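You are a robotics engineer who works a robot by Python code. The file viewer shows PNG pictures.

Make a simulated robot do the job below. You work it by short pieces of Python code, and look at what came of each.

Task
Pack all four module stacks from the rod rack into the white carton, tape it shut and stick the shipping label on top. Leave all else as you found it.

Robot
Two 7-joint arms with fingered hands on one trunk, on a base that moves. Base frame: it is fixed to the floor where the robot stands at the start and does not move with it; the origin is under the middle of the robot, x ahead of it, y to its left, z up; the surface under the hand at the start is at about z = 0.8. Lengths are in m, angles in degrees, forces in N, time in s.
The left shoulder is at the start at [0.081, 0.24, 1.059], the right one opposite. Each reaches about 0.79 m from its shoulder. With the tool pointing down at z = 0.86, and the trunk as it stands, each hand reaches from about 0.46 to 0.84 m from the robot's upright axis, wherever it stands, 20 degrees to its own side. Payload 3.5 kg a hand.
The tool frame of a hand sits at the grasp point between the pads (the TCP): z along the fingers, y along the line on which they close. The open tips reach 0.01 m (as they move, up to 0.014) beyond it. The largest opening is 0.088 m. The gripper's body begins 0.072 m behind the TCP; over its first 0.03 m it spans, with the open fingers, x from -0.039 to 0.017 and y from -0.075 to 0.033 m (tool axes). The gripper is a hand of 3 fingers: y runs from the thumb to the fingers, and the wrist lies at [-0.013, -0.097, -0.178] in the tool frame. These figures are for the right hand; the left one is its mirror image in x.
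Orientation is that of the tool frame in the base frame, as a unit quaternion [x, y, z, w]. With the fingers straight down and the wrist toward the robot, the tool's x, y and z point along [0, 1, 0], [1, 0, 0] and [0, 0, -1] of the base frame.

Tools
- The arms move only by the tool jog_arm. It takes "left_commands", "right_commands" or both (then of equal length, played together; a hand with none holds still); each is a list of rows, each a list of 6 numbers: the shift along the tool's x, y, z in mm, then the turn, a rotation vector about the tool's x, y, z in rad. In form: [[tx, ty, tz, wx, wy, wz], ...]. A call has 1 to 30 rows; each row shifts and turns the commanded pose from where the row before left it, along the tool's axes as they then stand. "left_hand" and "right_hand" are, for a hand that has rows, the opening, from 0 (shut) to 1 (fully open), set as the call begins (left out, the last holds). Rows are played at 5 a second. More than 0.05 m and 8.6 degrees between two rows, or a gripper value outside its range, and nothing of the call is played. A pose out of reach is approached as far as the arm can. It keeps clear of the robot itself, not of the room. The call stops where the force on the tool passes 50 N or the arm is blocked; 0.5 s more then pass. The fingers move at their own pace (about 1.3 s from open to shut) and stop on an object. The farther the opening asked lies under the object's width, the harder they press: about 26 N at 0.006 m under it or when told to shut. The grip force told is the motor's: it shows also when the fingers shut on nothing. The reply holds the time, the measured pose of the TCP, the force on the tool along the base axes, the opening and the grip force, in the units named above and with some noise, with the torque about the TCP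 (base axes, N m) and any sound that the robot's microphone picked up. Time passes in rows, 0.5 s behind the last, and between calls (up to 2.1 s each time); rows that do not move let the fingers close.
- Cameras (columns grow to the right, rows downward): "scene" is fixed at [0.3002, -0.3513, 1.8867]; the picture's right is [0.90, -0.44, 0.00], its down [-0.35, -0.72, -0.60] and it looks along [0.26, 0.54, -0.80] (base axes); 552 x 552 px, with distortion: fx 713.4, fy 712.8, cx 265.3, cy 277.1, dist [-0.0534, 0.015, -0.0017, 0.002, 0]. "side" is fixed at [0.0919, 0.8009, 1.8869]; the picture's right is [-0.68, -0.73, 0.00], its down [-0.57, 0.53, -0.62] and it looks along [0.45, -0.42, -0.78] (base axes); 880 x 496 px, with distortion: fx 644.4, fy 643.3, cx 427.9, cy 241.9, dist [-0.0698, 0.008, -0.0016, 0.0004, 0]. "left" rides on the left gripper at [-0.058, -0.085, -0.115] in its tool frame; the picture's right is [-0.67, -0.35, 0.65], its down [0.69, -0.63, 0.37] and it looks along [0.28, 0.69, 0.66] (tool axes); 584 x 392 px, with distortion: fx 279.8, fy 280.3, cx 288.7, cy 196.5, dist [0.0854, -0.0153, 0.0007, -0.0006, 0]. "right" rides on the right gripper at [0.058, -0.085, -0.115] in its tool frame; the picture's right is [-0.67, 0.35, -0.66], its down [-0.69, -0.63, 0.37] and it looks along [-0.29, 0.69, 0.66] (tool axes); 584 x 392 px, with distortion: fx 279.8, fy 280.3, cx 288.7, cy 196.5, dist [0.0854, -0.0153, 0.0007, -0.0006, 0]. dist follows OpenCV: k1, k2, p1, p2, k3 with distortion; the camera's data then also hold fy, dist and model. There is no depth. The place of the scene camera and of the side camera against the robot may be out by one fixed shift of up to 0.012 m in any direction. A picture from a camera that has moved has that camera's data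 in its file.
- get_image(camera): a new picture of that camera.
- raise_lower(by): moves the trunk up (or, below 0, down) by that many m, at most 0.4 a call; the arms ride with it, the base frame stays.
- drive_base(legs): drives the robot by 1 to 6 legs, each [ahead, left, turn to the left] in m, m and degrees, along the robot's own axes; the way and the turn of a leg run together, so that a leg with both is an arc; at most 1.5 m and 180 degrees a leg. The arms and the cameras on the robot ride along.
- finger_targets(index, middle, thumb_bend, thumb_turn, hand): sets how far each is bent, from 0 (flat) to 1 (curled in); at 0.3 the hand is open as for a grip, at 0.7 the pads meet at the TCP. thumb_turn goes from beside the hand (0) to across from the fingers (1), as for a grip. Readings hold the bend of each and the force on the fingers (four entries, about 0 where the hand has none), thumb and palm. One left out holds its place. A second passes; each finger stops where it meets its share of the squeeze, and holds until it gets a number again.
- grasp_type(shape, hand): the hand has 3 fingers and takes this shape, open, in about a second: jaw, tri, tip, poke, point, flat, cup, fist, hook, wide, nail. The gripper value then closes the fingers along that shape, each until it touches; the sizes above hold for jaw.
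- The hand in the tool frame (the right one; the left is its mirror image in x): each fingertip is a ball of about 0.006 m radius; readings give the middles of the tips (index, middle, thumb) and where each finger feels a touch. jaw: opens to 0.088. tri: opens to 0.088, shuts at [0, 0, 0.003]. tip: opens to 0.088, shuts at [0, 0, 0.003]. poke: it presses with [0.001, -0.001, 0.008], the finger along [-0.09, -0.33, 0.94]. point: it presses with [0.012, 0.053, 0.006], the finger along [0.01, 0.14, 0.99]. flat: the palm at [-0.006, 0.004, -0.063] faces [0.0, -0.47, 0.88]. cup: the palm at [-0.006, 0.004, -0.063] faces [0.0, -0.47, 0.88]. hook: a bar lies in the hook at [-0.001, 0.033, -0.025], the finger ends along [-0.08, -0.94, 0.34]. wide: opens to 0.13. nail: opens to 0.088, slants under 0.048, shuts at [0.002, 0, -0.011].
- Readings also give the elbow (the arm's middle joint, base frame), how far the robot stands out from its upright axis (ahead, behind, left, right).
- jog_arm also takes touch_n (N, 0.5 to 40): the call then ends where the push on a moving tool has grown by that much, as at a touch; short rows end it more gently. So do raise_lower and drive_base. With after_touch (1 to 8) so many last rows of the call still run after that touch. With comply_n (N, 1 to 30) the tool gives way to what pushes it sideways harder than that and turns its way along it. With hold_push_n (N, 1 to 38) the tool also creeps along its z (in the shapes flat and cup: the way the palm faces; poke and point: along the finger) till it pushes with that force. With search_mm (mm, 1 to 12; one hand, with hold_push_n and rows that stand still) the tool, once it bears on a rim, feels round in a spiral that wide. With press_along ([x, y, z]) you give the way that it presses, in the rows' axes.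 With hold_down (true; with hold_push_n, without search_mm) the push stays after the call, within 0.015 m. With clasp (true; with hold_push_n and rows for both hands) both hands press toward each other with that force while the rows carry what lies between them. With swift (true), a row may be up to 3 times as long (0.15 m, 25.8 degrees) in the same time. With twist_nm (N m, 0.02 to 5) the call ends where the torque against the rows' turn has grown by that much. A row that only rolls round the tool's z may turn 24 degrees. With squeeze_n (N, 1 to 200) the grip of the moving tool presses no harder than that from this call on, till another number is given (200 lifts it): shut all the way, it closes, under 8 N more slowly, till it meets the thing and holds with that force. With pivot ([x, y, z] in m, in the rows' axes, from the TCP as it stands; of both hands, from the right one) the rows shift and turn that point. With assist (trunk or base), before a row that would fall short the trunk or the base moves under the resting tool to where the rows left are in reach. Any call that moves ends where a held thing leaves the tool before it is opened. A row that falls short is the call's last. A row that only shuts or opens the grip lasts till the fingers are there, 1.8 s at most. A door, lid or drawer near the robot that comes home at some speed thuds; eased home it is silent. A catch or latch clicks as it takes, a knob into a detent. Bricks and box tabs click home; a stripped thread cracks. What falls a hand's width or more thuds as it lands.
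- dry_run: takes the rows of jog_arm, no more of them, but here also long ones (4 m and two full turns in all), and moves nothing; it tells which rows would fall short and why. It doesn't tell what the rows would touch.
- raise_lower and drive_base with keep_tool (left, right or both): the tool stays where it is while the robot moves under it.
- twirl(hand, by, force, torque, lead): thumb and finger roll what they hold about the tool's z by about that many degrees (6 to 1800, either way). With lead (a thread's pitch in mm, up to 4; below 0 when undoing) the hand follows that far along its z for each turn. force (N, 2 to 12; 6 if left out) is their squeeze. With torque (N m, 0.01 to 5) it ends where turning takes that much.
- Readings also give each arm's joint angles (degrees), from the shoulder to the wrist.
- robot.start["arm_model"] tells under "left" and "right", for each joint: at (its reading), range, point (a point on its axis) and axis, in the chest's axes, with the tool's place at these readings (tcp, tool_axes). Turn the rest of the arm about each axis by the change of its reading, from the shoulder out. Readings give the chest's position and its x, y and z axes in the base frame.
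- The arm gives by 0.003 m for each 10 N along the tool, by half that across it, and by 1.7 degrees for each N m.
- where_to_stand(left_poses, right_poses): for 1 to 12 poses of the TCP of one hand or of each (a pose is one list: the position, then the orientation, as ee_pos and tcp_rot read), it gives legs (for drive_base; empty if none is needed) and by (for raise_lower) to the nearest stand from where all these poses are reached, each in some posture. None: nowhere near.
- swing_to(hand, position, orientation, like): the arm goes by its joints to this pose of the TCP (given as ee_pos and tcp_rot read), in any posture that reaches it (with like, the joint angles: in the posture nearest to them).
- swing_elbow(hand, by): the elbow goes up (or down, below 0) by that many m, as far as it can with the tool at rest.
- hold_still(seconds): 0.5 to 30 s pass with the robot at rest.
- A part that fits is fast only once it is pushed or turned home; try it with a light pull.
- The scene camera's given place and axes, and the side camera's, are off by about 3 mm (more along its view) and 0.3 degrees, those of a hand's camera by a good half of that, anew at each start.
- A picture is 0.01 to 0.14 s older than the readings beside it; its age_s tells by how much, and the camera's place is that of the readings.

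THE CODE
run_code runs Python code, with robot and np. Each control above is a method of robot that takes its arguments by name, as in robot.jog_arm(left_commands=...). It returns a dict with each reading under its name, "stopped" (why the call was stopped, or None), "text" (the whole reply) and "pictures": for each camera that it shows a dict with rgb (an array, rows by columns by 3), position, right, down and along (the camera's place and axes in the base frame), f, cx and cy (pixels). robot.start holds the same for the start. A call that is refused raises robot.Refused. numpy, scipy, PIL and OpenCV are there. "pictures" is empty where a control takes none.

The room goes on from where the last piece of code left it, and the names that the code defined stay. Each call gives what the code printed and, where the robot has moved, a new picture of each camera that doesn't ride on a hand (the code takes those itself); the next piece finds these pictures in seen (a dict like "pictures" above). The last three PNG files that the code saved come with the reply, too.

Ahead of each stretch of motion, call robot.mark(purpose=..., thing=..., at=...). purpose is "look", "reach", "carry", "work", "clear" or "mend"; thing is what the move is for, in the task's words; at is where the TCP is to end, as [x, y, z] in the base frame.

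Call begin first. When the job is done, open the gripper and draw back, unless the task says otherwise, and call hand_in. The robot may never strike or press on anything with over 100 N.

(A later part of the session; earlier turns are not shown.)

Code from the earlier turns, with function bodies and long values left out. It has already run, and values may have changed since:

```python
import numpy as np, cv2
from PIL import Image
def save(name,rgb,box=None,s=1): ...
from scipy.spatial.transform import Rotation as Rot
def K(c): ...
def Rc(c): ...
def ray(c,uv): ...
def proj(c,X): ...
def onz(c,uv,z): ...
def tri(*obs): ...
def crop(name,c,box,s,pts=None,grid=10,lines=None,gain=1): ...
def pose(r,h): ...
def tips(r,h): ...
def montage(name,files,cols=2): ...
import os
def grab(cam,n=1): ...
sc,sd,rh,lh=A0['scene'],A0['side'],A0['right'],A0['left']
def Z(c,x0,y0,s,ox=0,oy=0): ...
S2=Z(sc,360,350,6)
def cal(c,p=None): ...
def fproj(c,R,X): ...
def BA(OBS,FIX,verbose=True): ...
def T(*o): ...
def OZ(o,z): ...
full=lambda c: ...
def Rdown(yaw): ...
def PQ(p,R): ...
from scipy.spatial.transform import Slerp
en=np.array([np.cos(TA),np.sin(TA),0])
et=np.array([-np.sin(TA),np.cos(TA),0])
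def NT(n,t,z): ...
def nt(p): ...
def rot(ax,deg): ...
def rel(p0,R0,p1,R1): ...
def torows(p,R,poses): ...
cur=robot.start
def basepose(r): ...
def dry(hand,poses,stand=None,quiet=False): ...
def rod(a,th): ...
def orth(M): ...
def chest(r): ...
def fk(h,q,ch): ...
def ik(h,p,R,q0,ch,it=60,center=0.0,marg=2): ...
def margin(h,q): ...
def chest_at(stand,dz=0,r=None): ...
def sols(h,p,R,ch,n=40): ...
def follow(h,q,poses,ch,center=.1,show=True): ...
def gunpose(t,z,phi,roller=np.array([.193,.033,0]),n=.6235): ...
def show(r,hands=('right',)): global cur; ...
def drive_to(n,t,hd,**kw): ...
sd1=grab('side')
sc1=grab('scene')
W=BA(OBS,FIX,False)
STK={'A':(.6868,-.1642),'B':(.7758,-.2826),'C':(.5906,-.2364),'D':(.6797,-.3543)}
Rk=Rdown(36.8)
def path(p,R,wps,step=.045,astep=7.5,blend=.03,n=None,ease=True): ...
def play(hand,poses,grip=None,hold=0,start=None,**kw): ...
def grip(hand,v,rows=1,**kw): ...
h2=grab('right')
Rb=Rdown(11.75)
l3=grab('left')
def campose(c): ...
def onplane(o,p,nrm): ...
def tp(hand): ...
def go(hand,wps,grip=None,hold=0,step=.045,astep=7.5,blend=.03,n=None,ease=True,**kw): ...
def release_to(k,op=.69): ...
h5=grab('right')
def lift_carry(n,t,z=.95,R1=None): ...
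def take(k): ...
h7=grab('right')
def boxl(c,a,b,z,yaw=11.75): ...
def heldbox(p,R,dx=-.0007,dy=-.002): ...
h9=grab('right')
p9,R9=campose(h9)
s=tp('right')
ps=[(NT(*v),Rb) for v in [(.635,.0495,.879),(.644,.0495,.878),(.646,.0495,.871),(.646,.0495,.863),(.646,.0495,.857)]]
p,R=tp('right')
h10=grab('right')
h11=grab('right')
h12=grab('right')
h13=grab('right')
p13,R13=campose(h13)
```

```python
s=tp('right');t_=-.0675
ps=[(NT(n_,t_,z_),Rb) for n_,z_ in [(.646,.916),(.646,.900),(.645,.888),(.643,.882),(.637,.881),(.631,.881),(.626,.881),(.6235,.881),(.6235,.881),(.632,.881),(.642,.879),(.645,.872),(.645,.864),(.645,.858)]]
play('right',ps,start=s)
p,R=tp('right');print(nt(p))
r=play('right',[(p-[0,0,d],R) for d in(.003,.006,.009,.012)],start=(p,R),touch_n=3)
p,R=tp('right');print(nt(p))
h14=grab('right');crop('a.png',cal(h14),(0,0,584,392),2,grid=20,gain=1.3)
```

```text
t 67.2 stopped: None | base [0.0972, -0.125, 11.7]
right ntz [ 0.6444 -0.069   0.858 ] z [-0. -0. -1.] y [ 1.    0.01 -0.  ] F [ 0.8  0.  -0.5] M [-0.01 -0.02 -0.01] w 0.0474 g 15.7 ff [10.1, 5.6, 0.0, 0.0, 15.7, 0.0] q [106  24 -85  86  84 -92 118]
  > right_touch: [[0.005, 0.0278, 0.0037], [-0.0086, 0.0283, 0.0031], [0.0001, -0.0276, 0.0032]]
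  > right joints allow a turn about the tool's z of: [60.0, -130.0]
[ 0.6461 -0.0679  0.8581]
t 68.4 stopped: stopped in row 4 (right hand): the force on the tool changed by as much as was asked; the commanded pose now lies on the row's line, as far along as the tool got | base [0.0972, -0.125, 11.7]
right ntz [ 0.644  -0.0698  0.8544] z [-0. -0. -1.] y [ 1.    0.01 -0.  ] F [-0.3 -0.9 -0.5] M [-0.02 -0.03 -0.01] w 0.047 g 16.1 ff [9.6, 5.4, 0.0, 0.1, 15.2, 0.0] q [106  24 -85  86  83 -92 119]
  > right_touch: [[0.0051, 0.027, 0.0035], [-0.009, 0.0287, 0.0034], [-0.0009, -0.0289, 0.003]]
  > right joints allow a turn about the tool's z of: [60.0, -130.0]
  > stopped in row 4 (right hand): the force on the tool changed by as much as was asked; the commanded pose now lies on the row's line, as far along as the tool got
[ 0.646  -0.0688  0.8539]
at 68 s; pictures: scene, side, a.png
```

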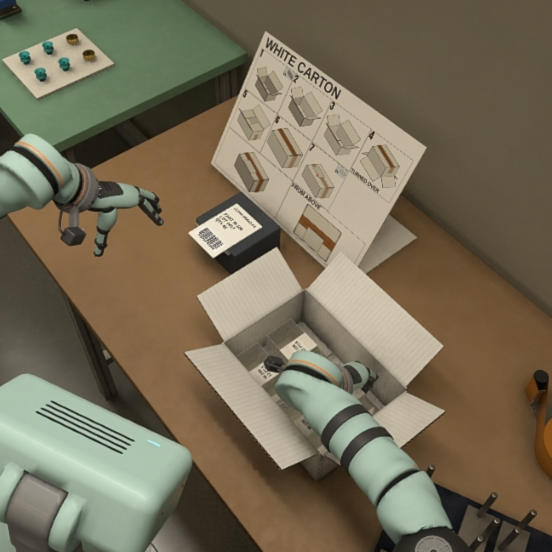

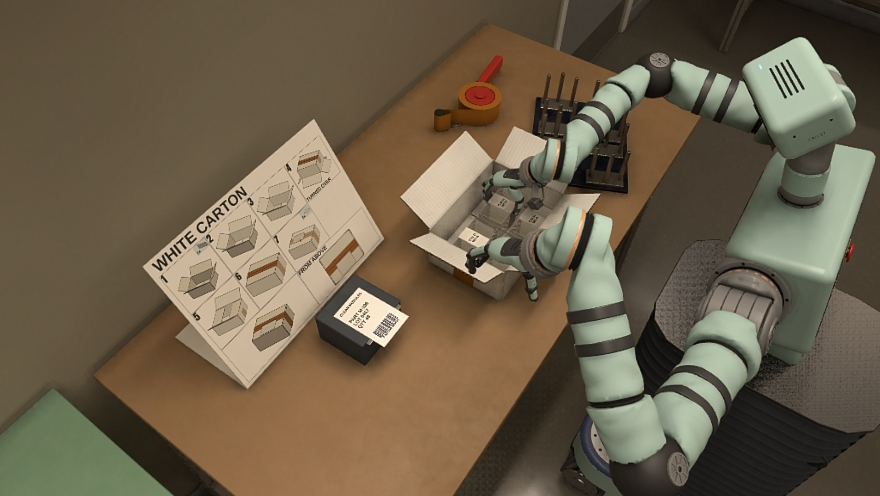

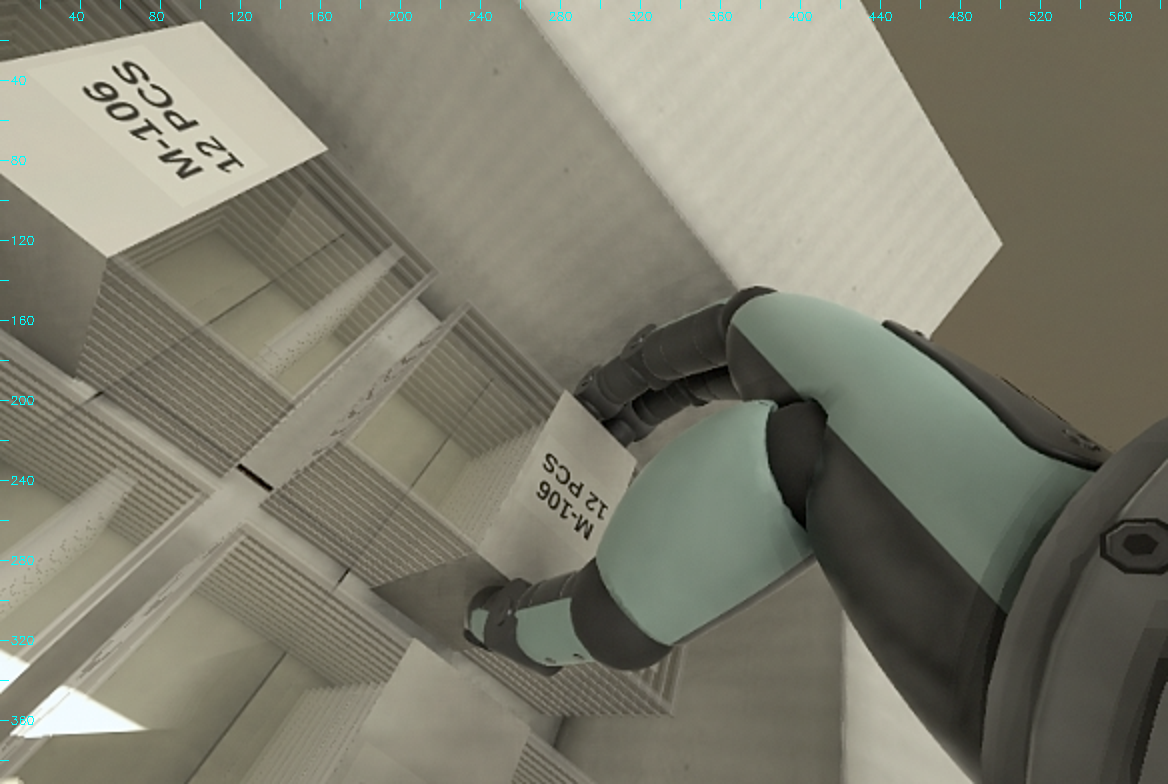

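```python
crop('t1.png',cal(h11),(220,55,345,235),6,gain=1.7);crop('t2.png',cal(h5),(255,30,380,210),6,gain=1.7);montage('a.png',['t1.png','t2.png'])
crop('t1.png',cal(h12),(260,0,385,90),6,gain=1.7);crop('t2.png',cal(h7),(350,260,475,350),6,gain=1.7);crop('t3.png',cal(h2),(340,65,465,170),6,gain=1.7);crop('t4.png',cal(sd1),(425,45,520,140),6.6,gain=1.7);montage('b.png',['t1.png','t2.png','t3.png','t4.png'])
for i in '1234': os.remove('t%s.png'%i)
# card, rectified
def rectify(c,O,ex,ey,w,h,res=.0005,gain=1.3):
    xs=np.arange(0,w,res);ys=np.arange(0,h,res);X=O+xs[None,:,None]*ex+ys[:,None,None]*ey
    uv=proj(cal(c),X.reshape(-1,3)).reshape(len(ys),len(xs),2).astype(np.float32)
    im=cv2.remap(np.asarray(c['rgb'],np.float32),uv[...,0],uv[...,1],cv2.INTER_CUBIC)
    return (255*(im.clip(0,255)/255)**(1/gain)).astype(np.uint8)
ex=W['card TR']-W['card TL'];w_=np.linalg.norm(ex);ex/=w_;ey=W['card BL']-W['card TL'];h_=np.linalg.norm(ey);ey/=h_
im1=rectify(sd1,W['card TL'],ex,ey,w_,h_);im2=rectify(sc1,W['card TL'],ex,ey,w_,h_);im3=rectify(l3,W['card TL'],ex,ey,w_,h_);im4=rectify(lh,W['card TL'],ex,ey,w_,h_)
Image.fromarray(np.vstack([np.hstack([im1,im2]),np.hstack([im3,im4])])).save('c.png')
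```

```text
at 68 s; pictures: a.png, b.png, c.png
```

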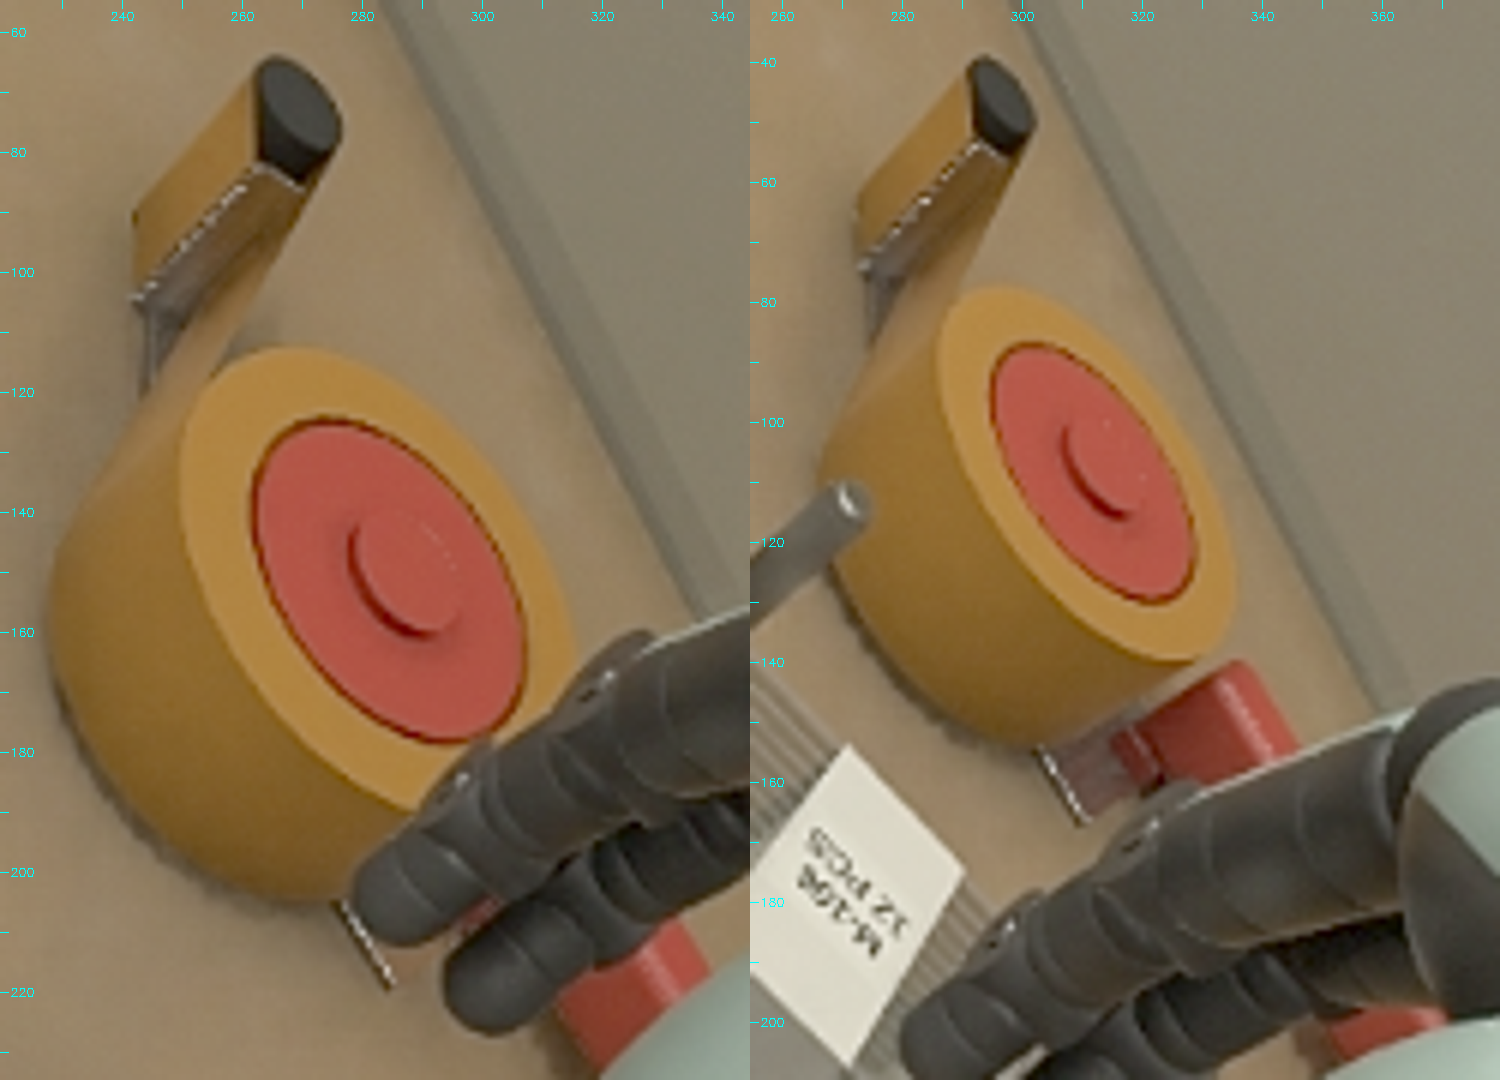

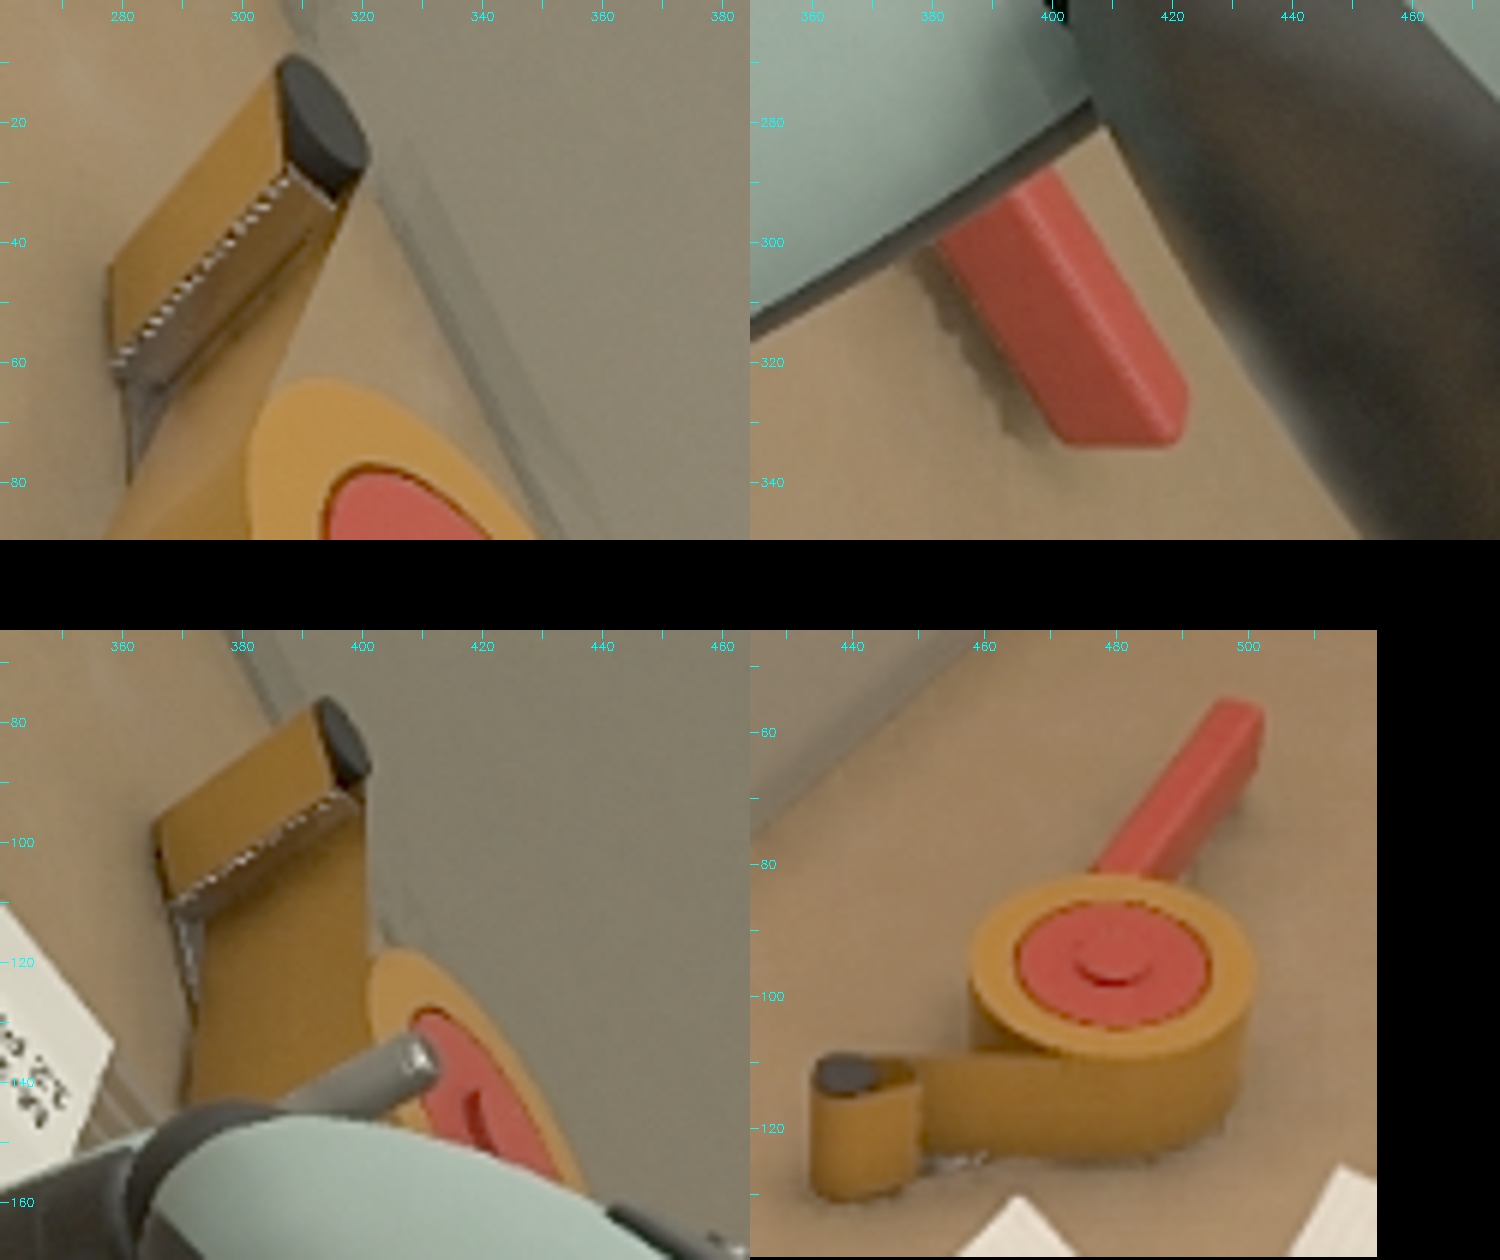

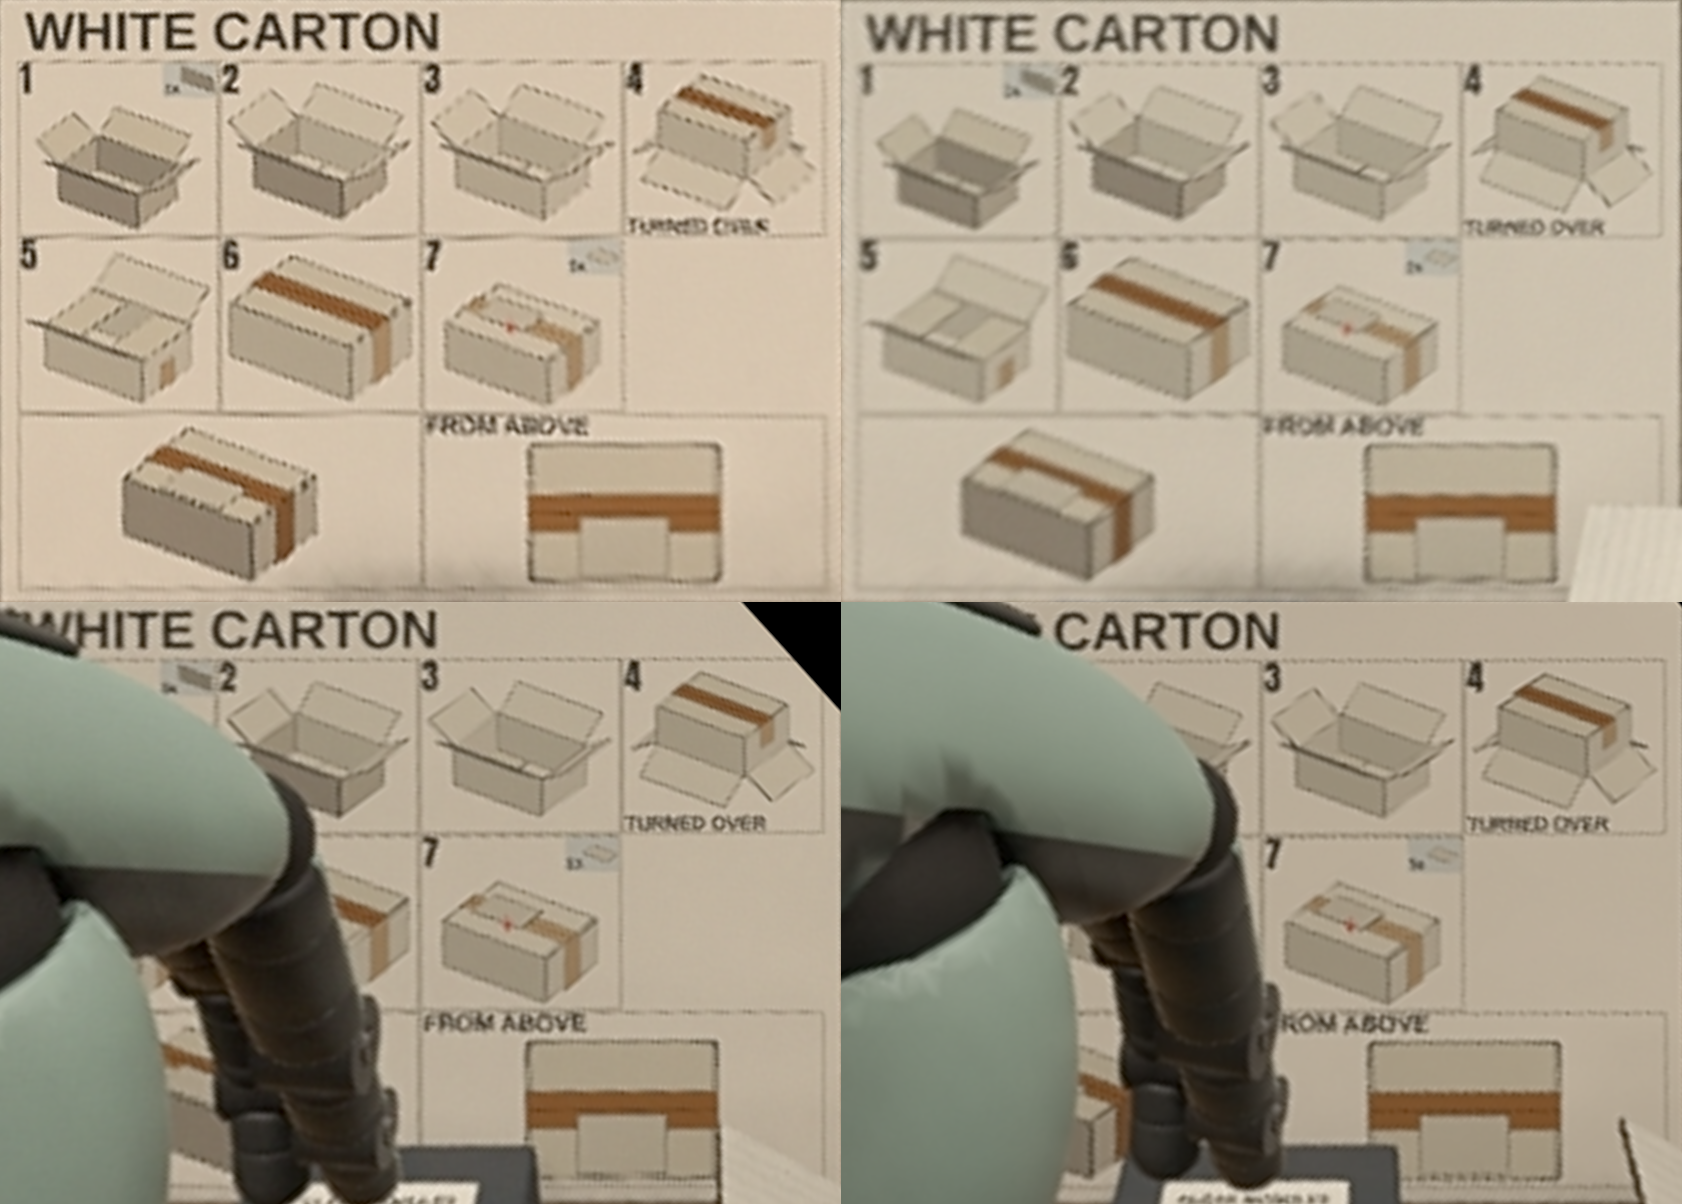

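```python
G11=Z(h11,220,55,6);G5=Z(h5,255,30,6,750,0);G12=Z(h12,260,0,6);G7=Z(h7,350,260,6,750,0);G2=Z(h2,340,65,6,0,630);GD=Z(sd1,425,45,6.6,750,630);G12b=Z(h12,250,40,6)
GP={'roller':(G11(298,112),G5(1001,99),G12(324,112),G2(343,738),GD(845,1073),S2(1087,161)),
'blade tip top':(G11(260,167),G5(977,145),G12(289,168),G2(337,792),S2(1070,247)),
'blade tip bot':(G11(133,298),G5(863,268),G12(114,368),G2(170,905),S2(1023,330)),
'blade back top':(G11(303,187),G5(1006,160),G12(334,208),S2(1118,243)),
'hub':(G11(388,581),G5(1093,473),G12b(523,418),GD(1113,964)),
'hend top near':(G7(1170,428),GD(1259,713)),
'hend bot near':(G7(1066,445),GD(1258,765)),
'plate corner':(G11(392,990),G5(1085,823)),
}
GW={}
for k,o in GP.items():
    GW[k],e=T(*o);print(k,GW[k],nt(GW[k]),e)
for z in(.845,.848):
  print(z,'h start top near',OZ(G5(1228,668),z),'top near edge',OZ(G7(1010,195),z),OZ(G11(640,940),z),'far edge',OZ(G7(1051,166),z),OZ(G7(1188,390),z),OZ(G5(1252,664),z),OZ(G11(676,922),z),OZ(GD(1219,703),z),OZ(GD(1091,870),z))
print('bottom edge',OZ(G7(940,240),.815),OZ(G7(1066,445),.815),OZ(G5(1145,722),.815),OZ(G11(556,1003),.815))
def circ(c,r,z): return [np.array([c[0]+r*np.cos(a),c[1]+r*np.sin(a),z]) for a in np.linspace(0,2*np.pi,25)]
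L=[circ(GW['roller'],.012,GW['roller'][2]),circ(GW['hub'],.055,GW['hub'][2]),circ(GW['hub'],.055,GW['hub'][2]-.048)]
crop('t1.png',cal(h11),(220,55,345,235),6,gain=1.7,lines=L);crop('t2.png',cal(sd1),(425,45,520,140),7.5,gain=1.7,lines=L);montage('a.png',['t1.png','t2.png']);os.remove('t1.png');os.remove('t2.png')
```

```text
roller [ 0.9531 -0.0462  0.8566] [ 0.9239 -0.2385  0.8566] [0.0008, 0.0013, 0.0012, 0.0017, 0.0006, 0.0006]
blade tip top [ 0.9332 -0.0656  0.8558] [ 0.9005 -0.2535  0.8558] [0.0006, 0.0011, 0.0012, 0.0014, 0.0015]
blade tip bot [ 0.9343 -0.0652  0.8058] [ 0.9017 -0.2533  0.8058] [0.0009, 0.0006, 0.0018, 0.0019, 0.0004]
blade back top [ 0.944  -0.0695  0.8562] [ 0.9103 -0.2595  0.8562] [0.001, 0.0016, 0.0016, 0.0003]
hub [ 0.9311 -0.1645  0.854 ] [ 0.8784 -0.3499  0.854 ] [0.0009, 0.0006, 0.0008, 0.0012]
hend top near [ 1.009  -0.3306  0.8461] [ 0.921  -0.5283  0.8461] [0.0, 0.0]
hend bot near [ 1.0096 -0.3342  0.8178] [ 0.9208 -0.532   0.8178] [0.0006, 0.0006]
plate corner [ 0.9441 -0.2391  0.8033] [ 0.8759 -0.4256  0.8033] [0.0, 0.0]
0.845 h start top near [ 0.974  -0.2129  0.845 ] top near edge [ 0.9823 -0.2665  0.845 ] [ 0.9814 -0.2469  0.845 ] far edge [ 1.0066 -0.267   0.845 ] [ 1.0273 -0.3288  0.845 ] [ 0.9872 -0.211   0.845 ] [ 0.9969 -0.2445  0.845 ] [ 1.0255 -0.3247  0.845 ] [ 0.9853 -0.2089  0.845 ]
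0.848 h start top near [ 0.9687 -0.2149  0.848 ] top near edge [ 0.977  -0.2652  0.848 ] [ 0.9773 -0.2474  0.848 ] far edge [ 1.001  -0.2657  0.848 ] [ 1.0214 -0.3267  0.848 ] [ 0.9817 -0.213   0.848 ] [ 0.9926 -0.2451  0.848 ] [ 1.0228 -0.3215  0.848 ] [ 0.9827 -0.2059  0.848 ]
bottom edge [ 0.9936 -0.2776  0.815 ] [ 1.0134 -0.3355  0.815 ] [ 0.9723 -0.2136  0.815 ] [ 0.9827 -0.2522  0.815 ]
at 68 s; pictures: a.png
```

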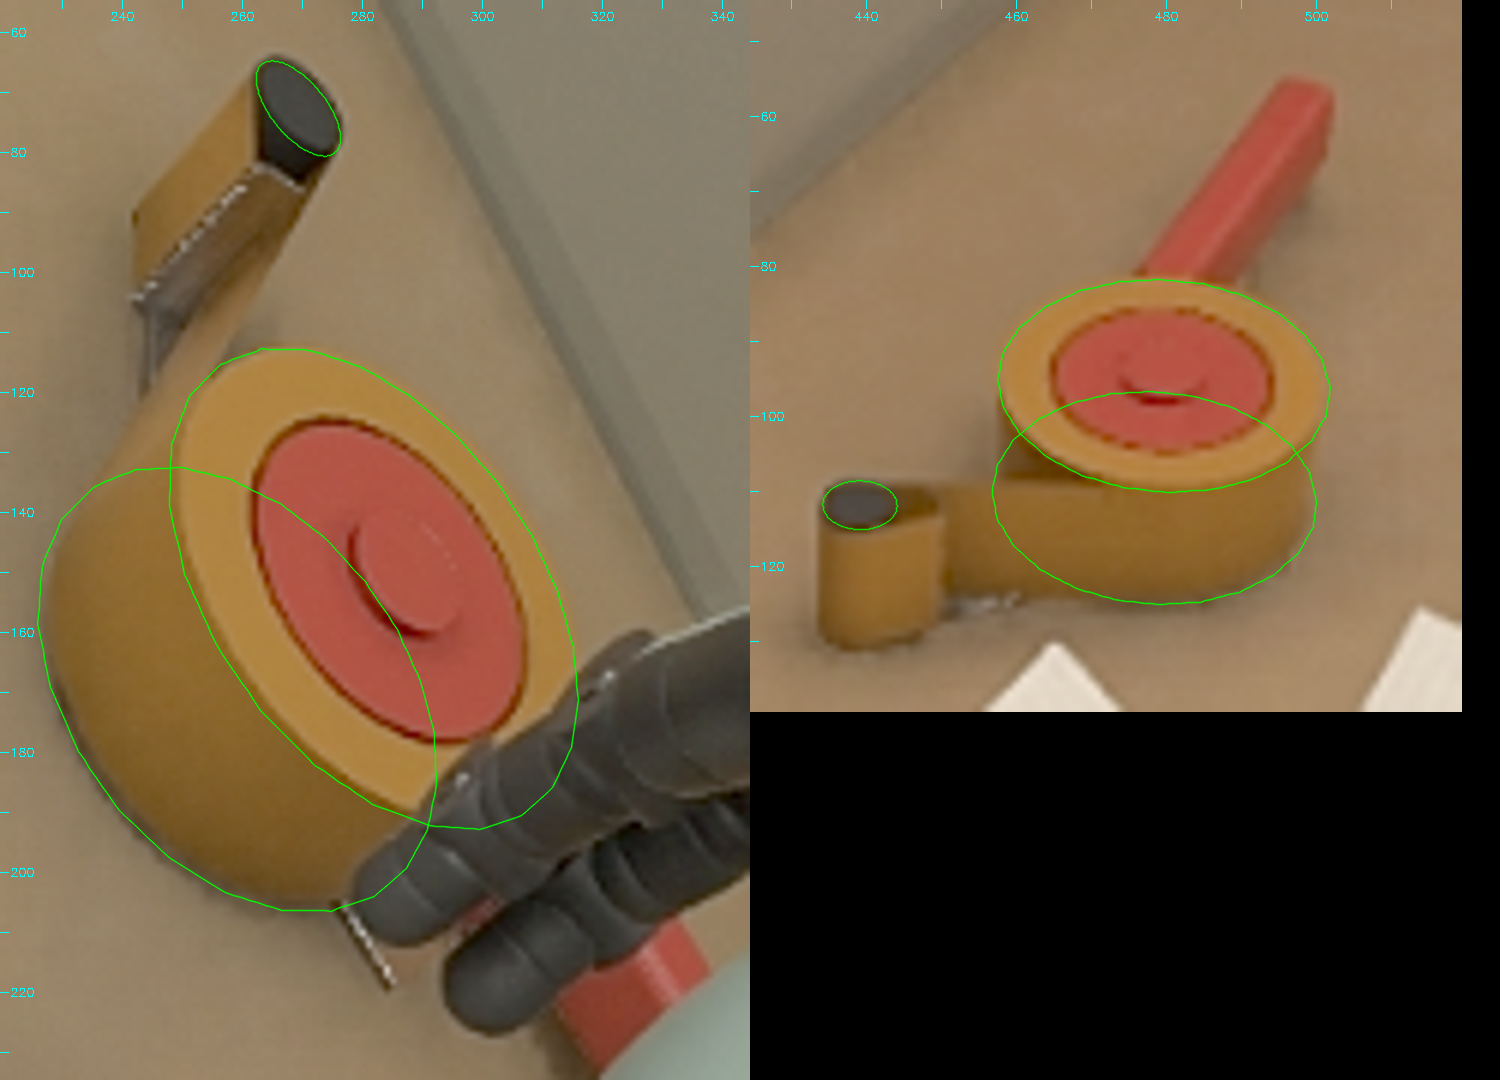

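```python
CN,CT=.6245,-.0115
def play2(L,Rr_,sL=None,sR=None,lg=None,rg=None,dryrun=False,**kw):
    sL=sL or tp('left');sR=sR or tp('right')
    a=torows(*sL,L);b=torows(*sR,Rr_);n=max(len(a),len(b));a+=[[0.]*6]*(n-len(a));b+=[[0.]*6]*(n-len(b))
    if dryrun: r=robot.dry_run(left_commands=a,right_commands=b);print(r['text']);return r
    if lg is not None:kw['left_hand']=lg
    if rg is not None:kw['right_hand']=rg
    return show(robot.jog_arm(left_commands=a,right_commands=b,**kw),('left','right'))
def shortfold(side):
    # side=+1 left flap, -1 right flap
    R=rot(en,-30*side)@Rb;out=[]
    for th,r in [(18,.088),(28,.080),(40,.074),(53,.072),(66,.071),(79,.070),(92,.070),(105,.069),(118,.068),(131,.068),(144,.067),(157,.066),(169,.065),(180,.065),(189,.065),(196,.065)]:
        a=np.radians(th);off=.011 if th<120 else .011-(th-120)/76*.001
        d=r*np.cos(a)+off*np.sin(a);z=r*np.sin(a)-off*np.cos(a)
        out.append((NT(CN,CT+side*(.12+d),.901+z)-R[:,2]*.003,R))
    return out
FL,FR=shortfold(1),shortfold(-1)
print(nt(FL[0][1][:,2]),nt(FR[0][1][:,2]));print(np.array([nt(p) for p,R in FR]))
sR=tp('right');sL=tp('left')
RR,RL_=FR[0][1],FL[0][1]
startR=NT(CN,CT-.12-.100,.932);startL=NT(CN,CT+.12+.100,.932)
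p,R=sR
upR=[(p,R),(p,R)]+[(p+[0,0,d],R) for d in(.008,.03,.06)]
appR=upR+path(*upR[-1],[(NT(.64,-.075,.995),R),(NT(CN,-.25,1.0),RR),(NT(CN,-.25,.96),RR),(startR,RR)],step=.04,blend=.025)
appL=path(*sL,[(NT(CN,.235,1.0),RL_),(NT(CN,.23,.96),RL_),(startL,RL_)],n=len(appR),blend=.03)
print(len(appR))
play2(appL[::2]+[appL[-1]]+FL[2::2],appR[::2]+[appR[-1]]+FR[2::2],dryrun=True)
for h,ps in(('left',appL+FL),('right',appR+FR)):
    w,mm,log=follow(h,np.array(cur[h+'_joint angles']),ps,chest(cur),show=False);print(h,w,mm,np.round(log[len(appR)-1]),np.round(log[-1]))
```

```text
[ 0.    -0.5   -0.866] [-0.     0.5   -0.866]
[[ 0.6245 -0.2201  0.9203]
 [ 0.6245 -0.2088  0.9314]
 [ 0.6245 -0.1968  0.9427]
 [ 0.6245 -0.1851  0.9545]
 [ 0.6245 -0.1719  0.964 ]
 [ 0.6245 -0.1572  0.9702]
 [ 0.6245 -0.1416  0.9739]
 [ 0.6245 -0.1258  0.9731]
 [ 0.6245 -0.1108  0.9688]
 [ 0.6245 -0.0966  0.962 ]
 [ 0.6245 -0.0851  0.9516]
 [ 0.6245 -0.0764  0.9391]
 [ 0.6245 -0.0712  0.9262]
 [ 0.6245 -0.068   0.9138]
 [ 0.6245 -0.0672  0.9034]
 [ 0.6245 -0.0678  0.8953]]
15
every row is in reach
left fingertips at the last pose, as now bent (base frame): [[0.649, 0.173, 0.905], [0.648, 0.185, 0.897], [0.552, 0.158, 0.903]]
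right fingertips at the last pose, as now bent (base frame): [[0.653, 0.072, 0.903], [0.656, 0.06, 0.896], [0.593, 0.054, 0.901]]
left 6.482561676976677e-08 5.1701551322560135 [-50. 123.  49.  95. 151. -31.  11.] [-49. 142.  47. 109.  78. -13.  91.]
right 1.30595576432197e-11 25.56147189173197 [ 84.  68. -62. 118.  78. -64. 106.] [ 86.  36. -64. 104.  66. -80. 122.]
at 68 s; pictures: scene, side
```

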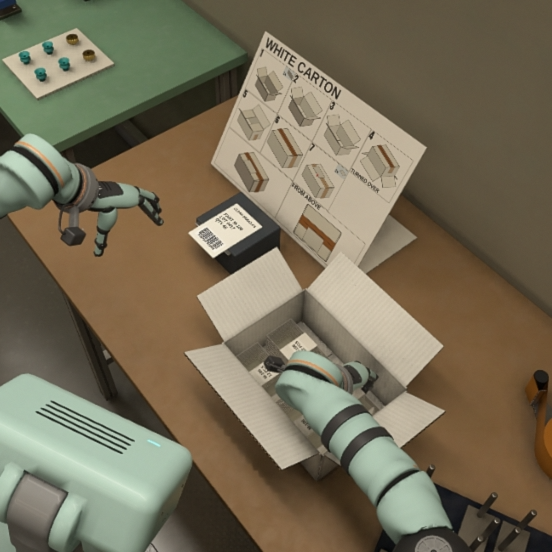

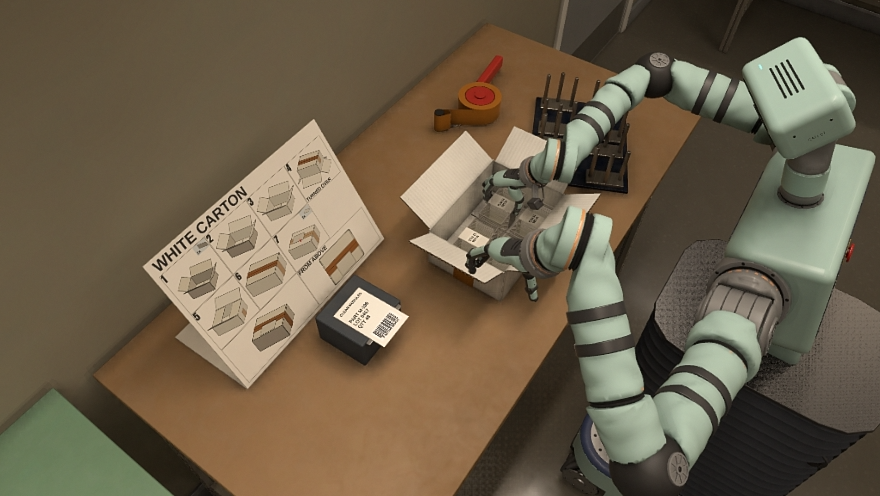

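```python
robot.mark(purpose='reach',thing='short flaps of the white carton',at=list(startR))
r=play2(appL,appR,sL,sR,rg=.68)
assert r['stopped'] is None
print(nt(tp('left')[0]),nt(tp('right')[0]))
robot.mark(purpose='work',thing='short flaps of the white carton',at=list(FR[-1][0]))
r=play2(FL[1:],FR[1:])
def look(name='a.png'):
    a,b=grab('scene'),grab('side')
    crop('t1.png',cal(a),(180,240,460,500),3,gain=1.3,grid=20);crop('t2.png',cal(b),(380,100,660,360),3,gain=1.3,grid=20);montage(name,['t1.png','t2.png']);os.remove('t1.png');os.remove('t2.png');return a,b
def hands(name='b.png'):
    a,b=grab('left'),grab('right')
    crop('t1.png',cal(a),(0,0,584,392),1.5,gain=1.3,grid=40);crop('t2.png',cal(b),(0,0,584,392),1.5,gain=1.3,grid=40);montage(name,['t1.png','t2.png']);os.remove('t1.png');os.remove('t2.png');return a,b
_=look();_=hands()
```

```text
t 72.7 stopped: None | base [0.0972, -0.125, 11.7]
left ntz [0.6194 0.2076 0.9319] z [-0.   -0.5  -0.87] y [ 1. -0. -0.] F [ 0.5 -0.   0. ] M [ 0.01  0.01 -0.02] w 0.0876 g 0.0 ff [0.0, 0.0, 0.0, 0.0, 0.1, 0.0] q [-41 123  38  97 154 -30   8]
right ntz [ 0.6241 -0.2322  0.9322] z [-0.01  0.5  -0.87] y [ 1.    0.   -0.01] F [-0.6 -0.6  0.3] M [0.   0.01 0.01] w 0.0598 g 0.0 ff [0.1, 0.1, 0.0, 0.1, 0.1, 0.0] q [ 85  69 -63 119  79 -64 106]
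  > left joints allow a turn about the tool's z of: [10.0, -110.0]
  > right joints allow a turn about the tool's z of: [100.0, -30.0]
[0.6207 0.2098 0.9331] [ 0.6252 -0.2312  0.9332]
t 76.0 stopped: None | base [0.0972, -0.125, 11.7]
left ntz [0.6265 0.0425 0.8961] z [ 0.01 -0.5  -0.87] y [1.   0.   0.01] F [-0.9 -0.6  2.8] M [ 0.02 -0.16  0.05] w 0.0858 g 0.1 ff [0.1, 2.5, 0.0, 0.1, 0.0, 0.0] q [-45 143  43 109  73 -11  97]
right ntz [ 0.6219 -0.0672  0.8963] z [ 0.01  0.5  -0.87] y [ 1. -0.  0.] F [ 1.9 -0.4  2.4] M [ 0.02 -0.11  0.  ] w 0.0591 g 0.0 ff [0.0, 2.7, 0.0, 0.1, 0.0, 0.0] q [ 93  39 -71 106  66 -76 128]
  > left_touch: [-, [0.0123, 0.0529, 0.0097], -]
  > right_touch: [-, [-0.0121, 0.0357, 0.01], -]
  > left joints allow a turn about the tool's z of: [60.0, -50.0]
  > right joints allow a turn about the tool's z of: [50.0, -50.0]
at 76 s; pictures: scene, side, a.png, b.png
```

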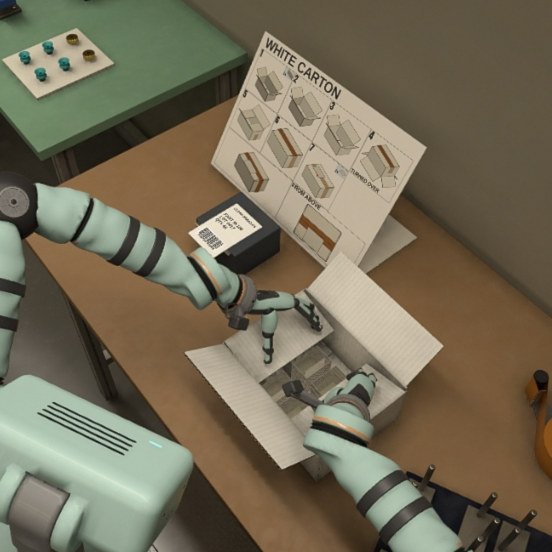

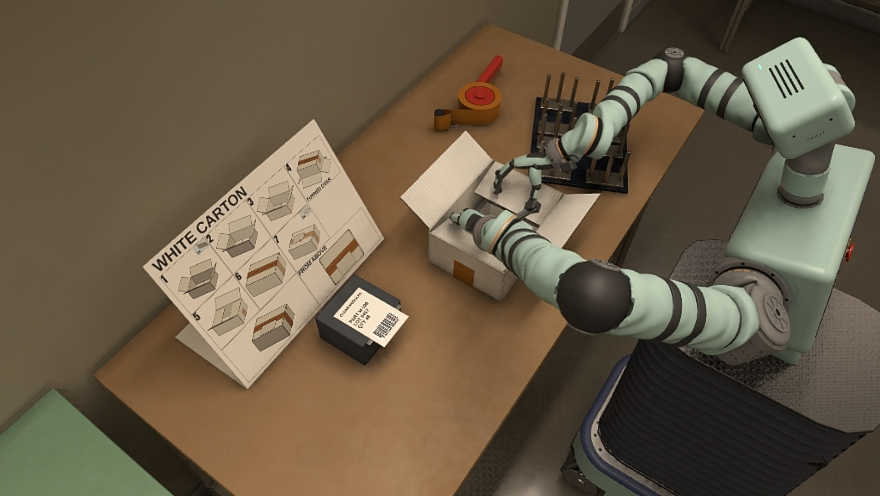

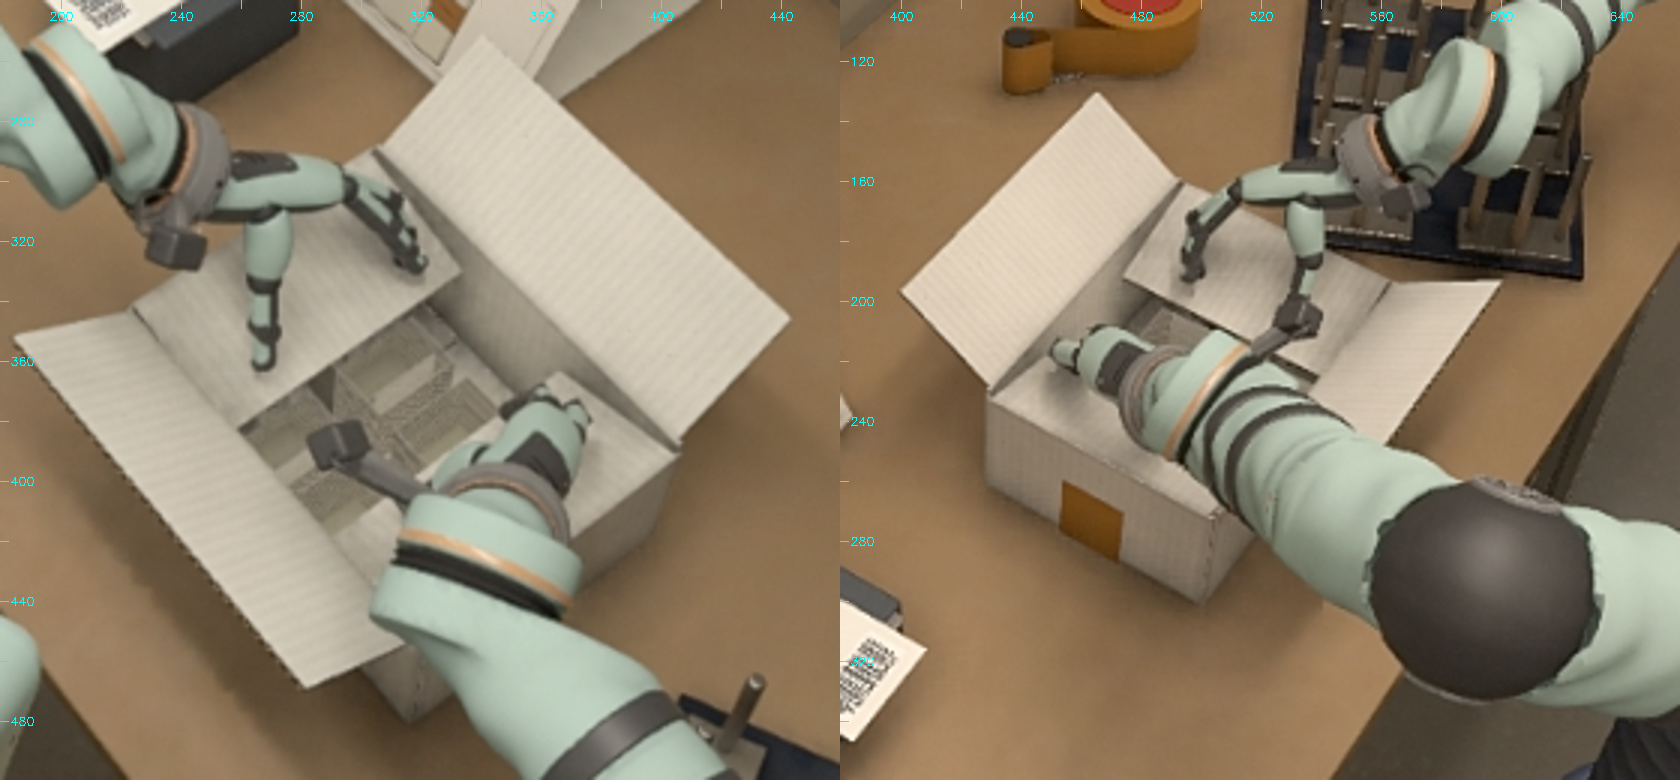

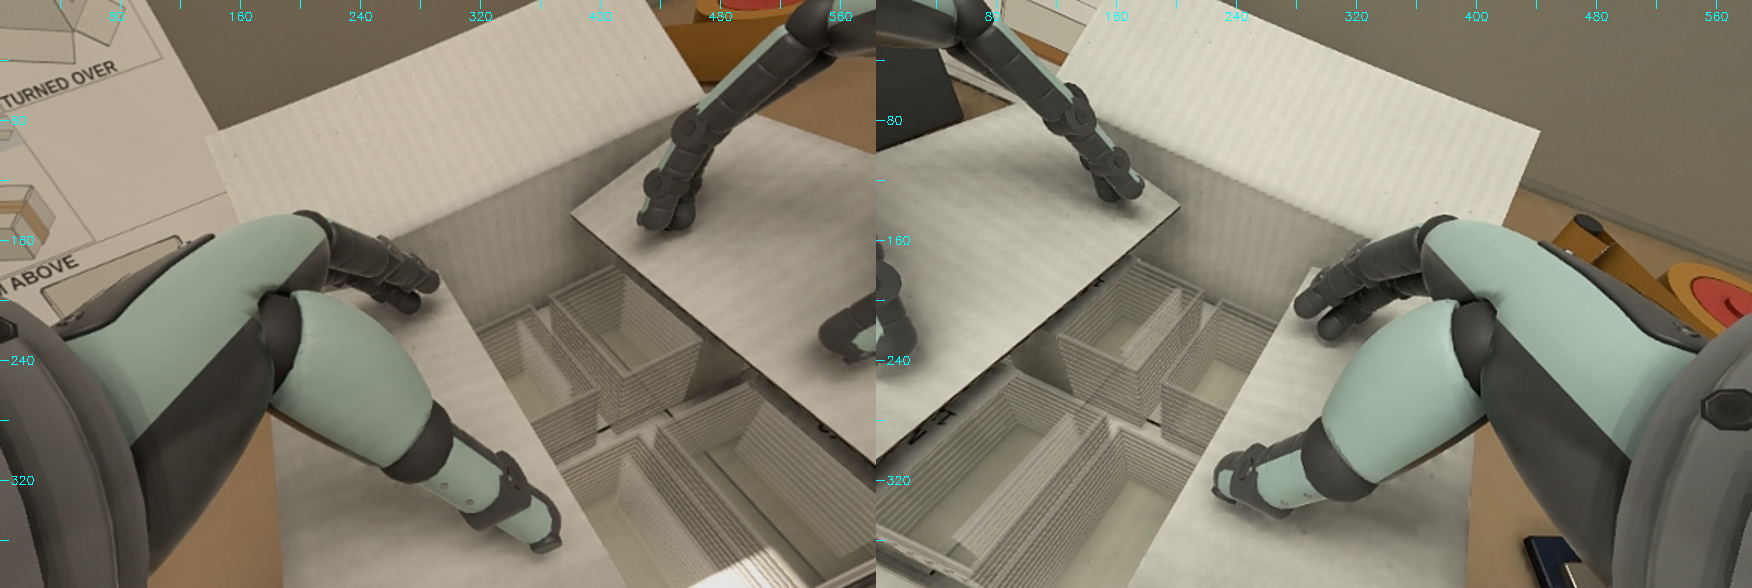

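```python
def views():
    a,b,l,r=grab('scene'),grab('side'),grab('left'),grab('right')
    return Z(a,180,240,3),Z(b,380,100,3,840,0),Z(l,0,0,1.5),Z(r,0,0,1.5,876,0)
VS,VD,VL,VR=views()
for n,o in {'Rflap tip far':(VL(570,213),VD(1124,277),VS(556,370)),'Lflap tip far':(VR(1181,207),VS(462,271)),'R hinge far':(VD(1183,181),VS(680,448)),'L hinge far':(VS(374,152),VD(990,394))}.items():
    X,e=T(*o);print(n,nt(X),e)
```

```text
Rflap tip far [ 0.7045 -0.0494  0.8771] [0.0007, 0.0005, 0.0003]
Lflap tip far [0.7092 0.031  0.871 ] [0.0004, 0.0004]
R hinge far [ 0.7093 -0.132   0.9036] [0.001, 0.001]
L hinge far [0.7082 0.1085 0.9013] [0.0005, 0.0005]
at 76 s; pictures: none, as the robot has not moved
```

```python
sL,sR=tp('left'),tp('right')
L=[(sL[0]+[0,0,-.0025],sL[1]),(sL[0]+[0,0,-.005],sL[1])]
Rr_=[(sR[0]+[0,0,-.005]-.001*et,sR[1]),(sR[0]+[0,0,-.010]-.003*et,sR[1])]
Rn=rot(et,-20)@Rdown(11.75+80)
print(nt(Rn[:,2]),nt(Rn[:,1]))
Rmid=Slerp([0,1],Rot.from_matrix([sR[1],Rn]))(.55).as_matrix()
rest=path(*Rr_[-1],[(NT(.622,-.075,.93),sR[1]),(NT(.60,-.10,1.0),Slerp([0,1],Rot.from_matrix([sR[1],Rn]))(.15).as_matrix()),(NT(.51,-.10,1.01),Rmid)],step=.035,blend=.02)
nxt=path(*rest[-1],[(NT(.43,-.08,1.0),Rn),(NT(.435,-.07,.935),Rn)])
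r=dry('right',rest[::2]+nxt+[(NT(.53,-.07,.975),Rn),(NT(.60,-.07,.915),Rn)])
w,mm,log=follow('right',np.array(cur['right_joint angles']),rest+nxt+[(NT(.53,-.07,.975),Rn),(NT(.60,-.07,.915),Rn)],chest(cur),show=False);print(w,mm,np.round(log[-3:]))
```

```text
[ 0.342  -0.     -0.9397] [0.1624 0.985  0.0591]
every row is in reach
right fingertips at the last pose, as now bent (base frame): [[0.597, 0.088, 0.911], [0.611, 0.089, 0.916], [0.605, 0.016, 0.909]]
1.4154018949566922e-11 9.941574110305112 [[101.  38. -69. 134.  79. -83.  62.]
 [102.  42. -64. 116.  89. -74.  37.]
 [ 93.  38. -65. 103.  84. -66.  20.]]
at 76 s; pictures: scene, side
```

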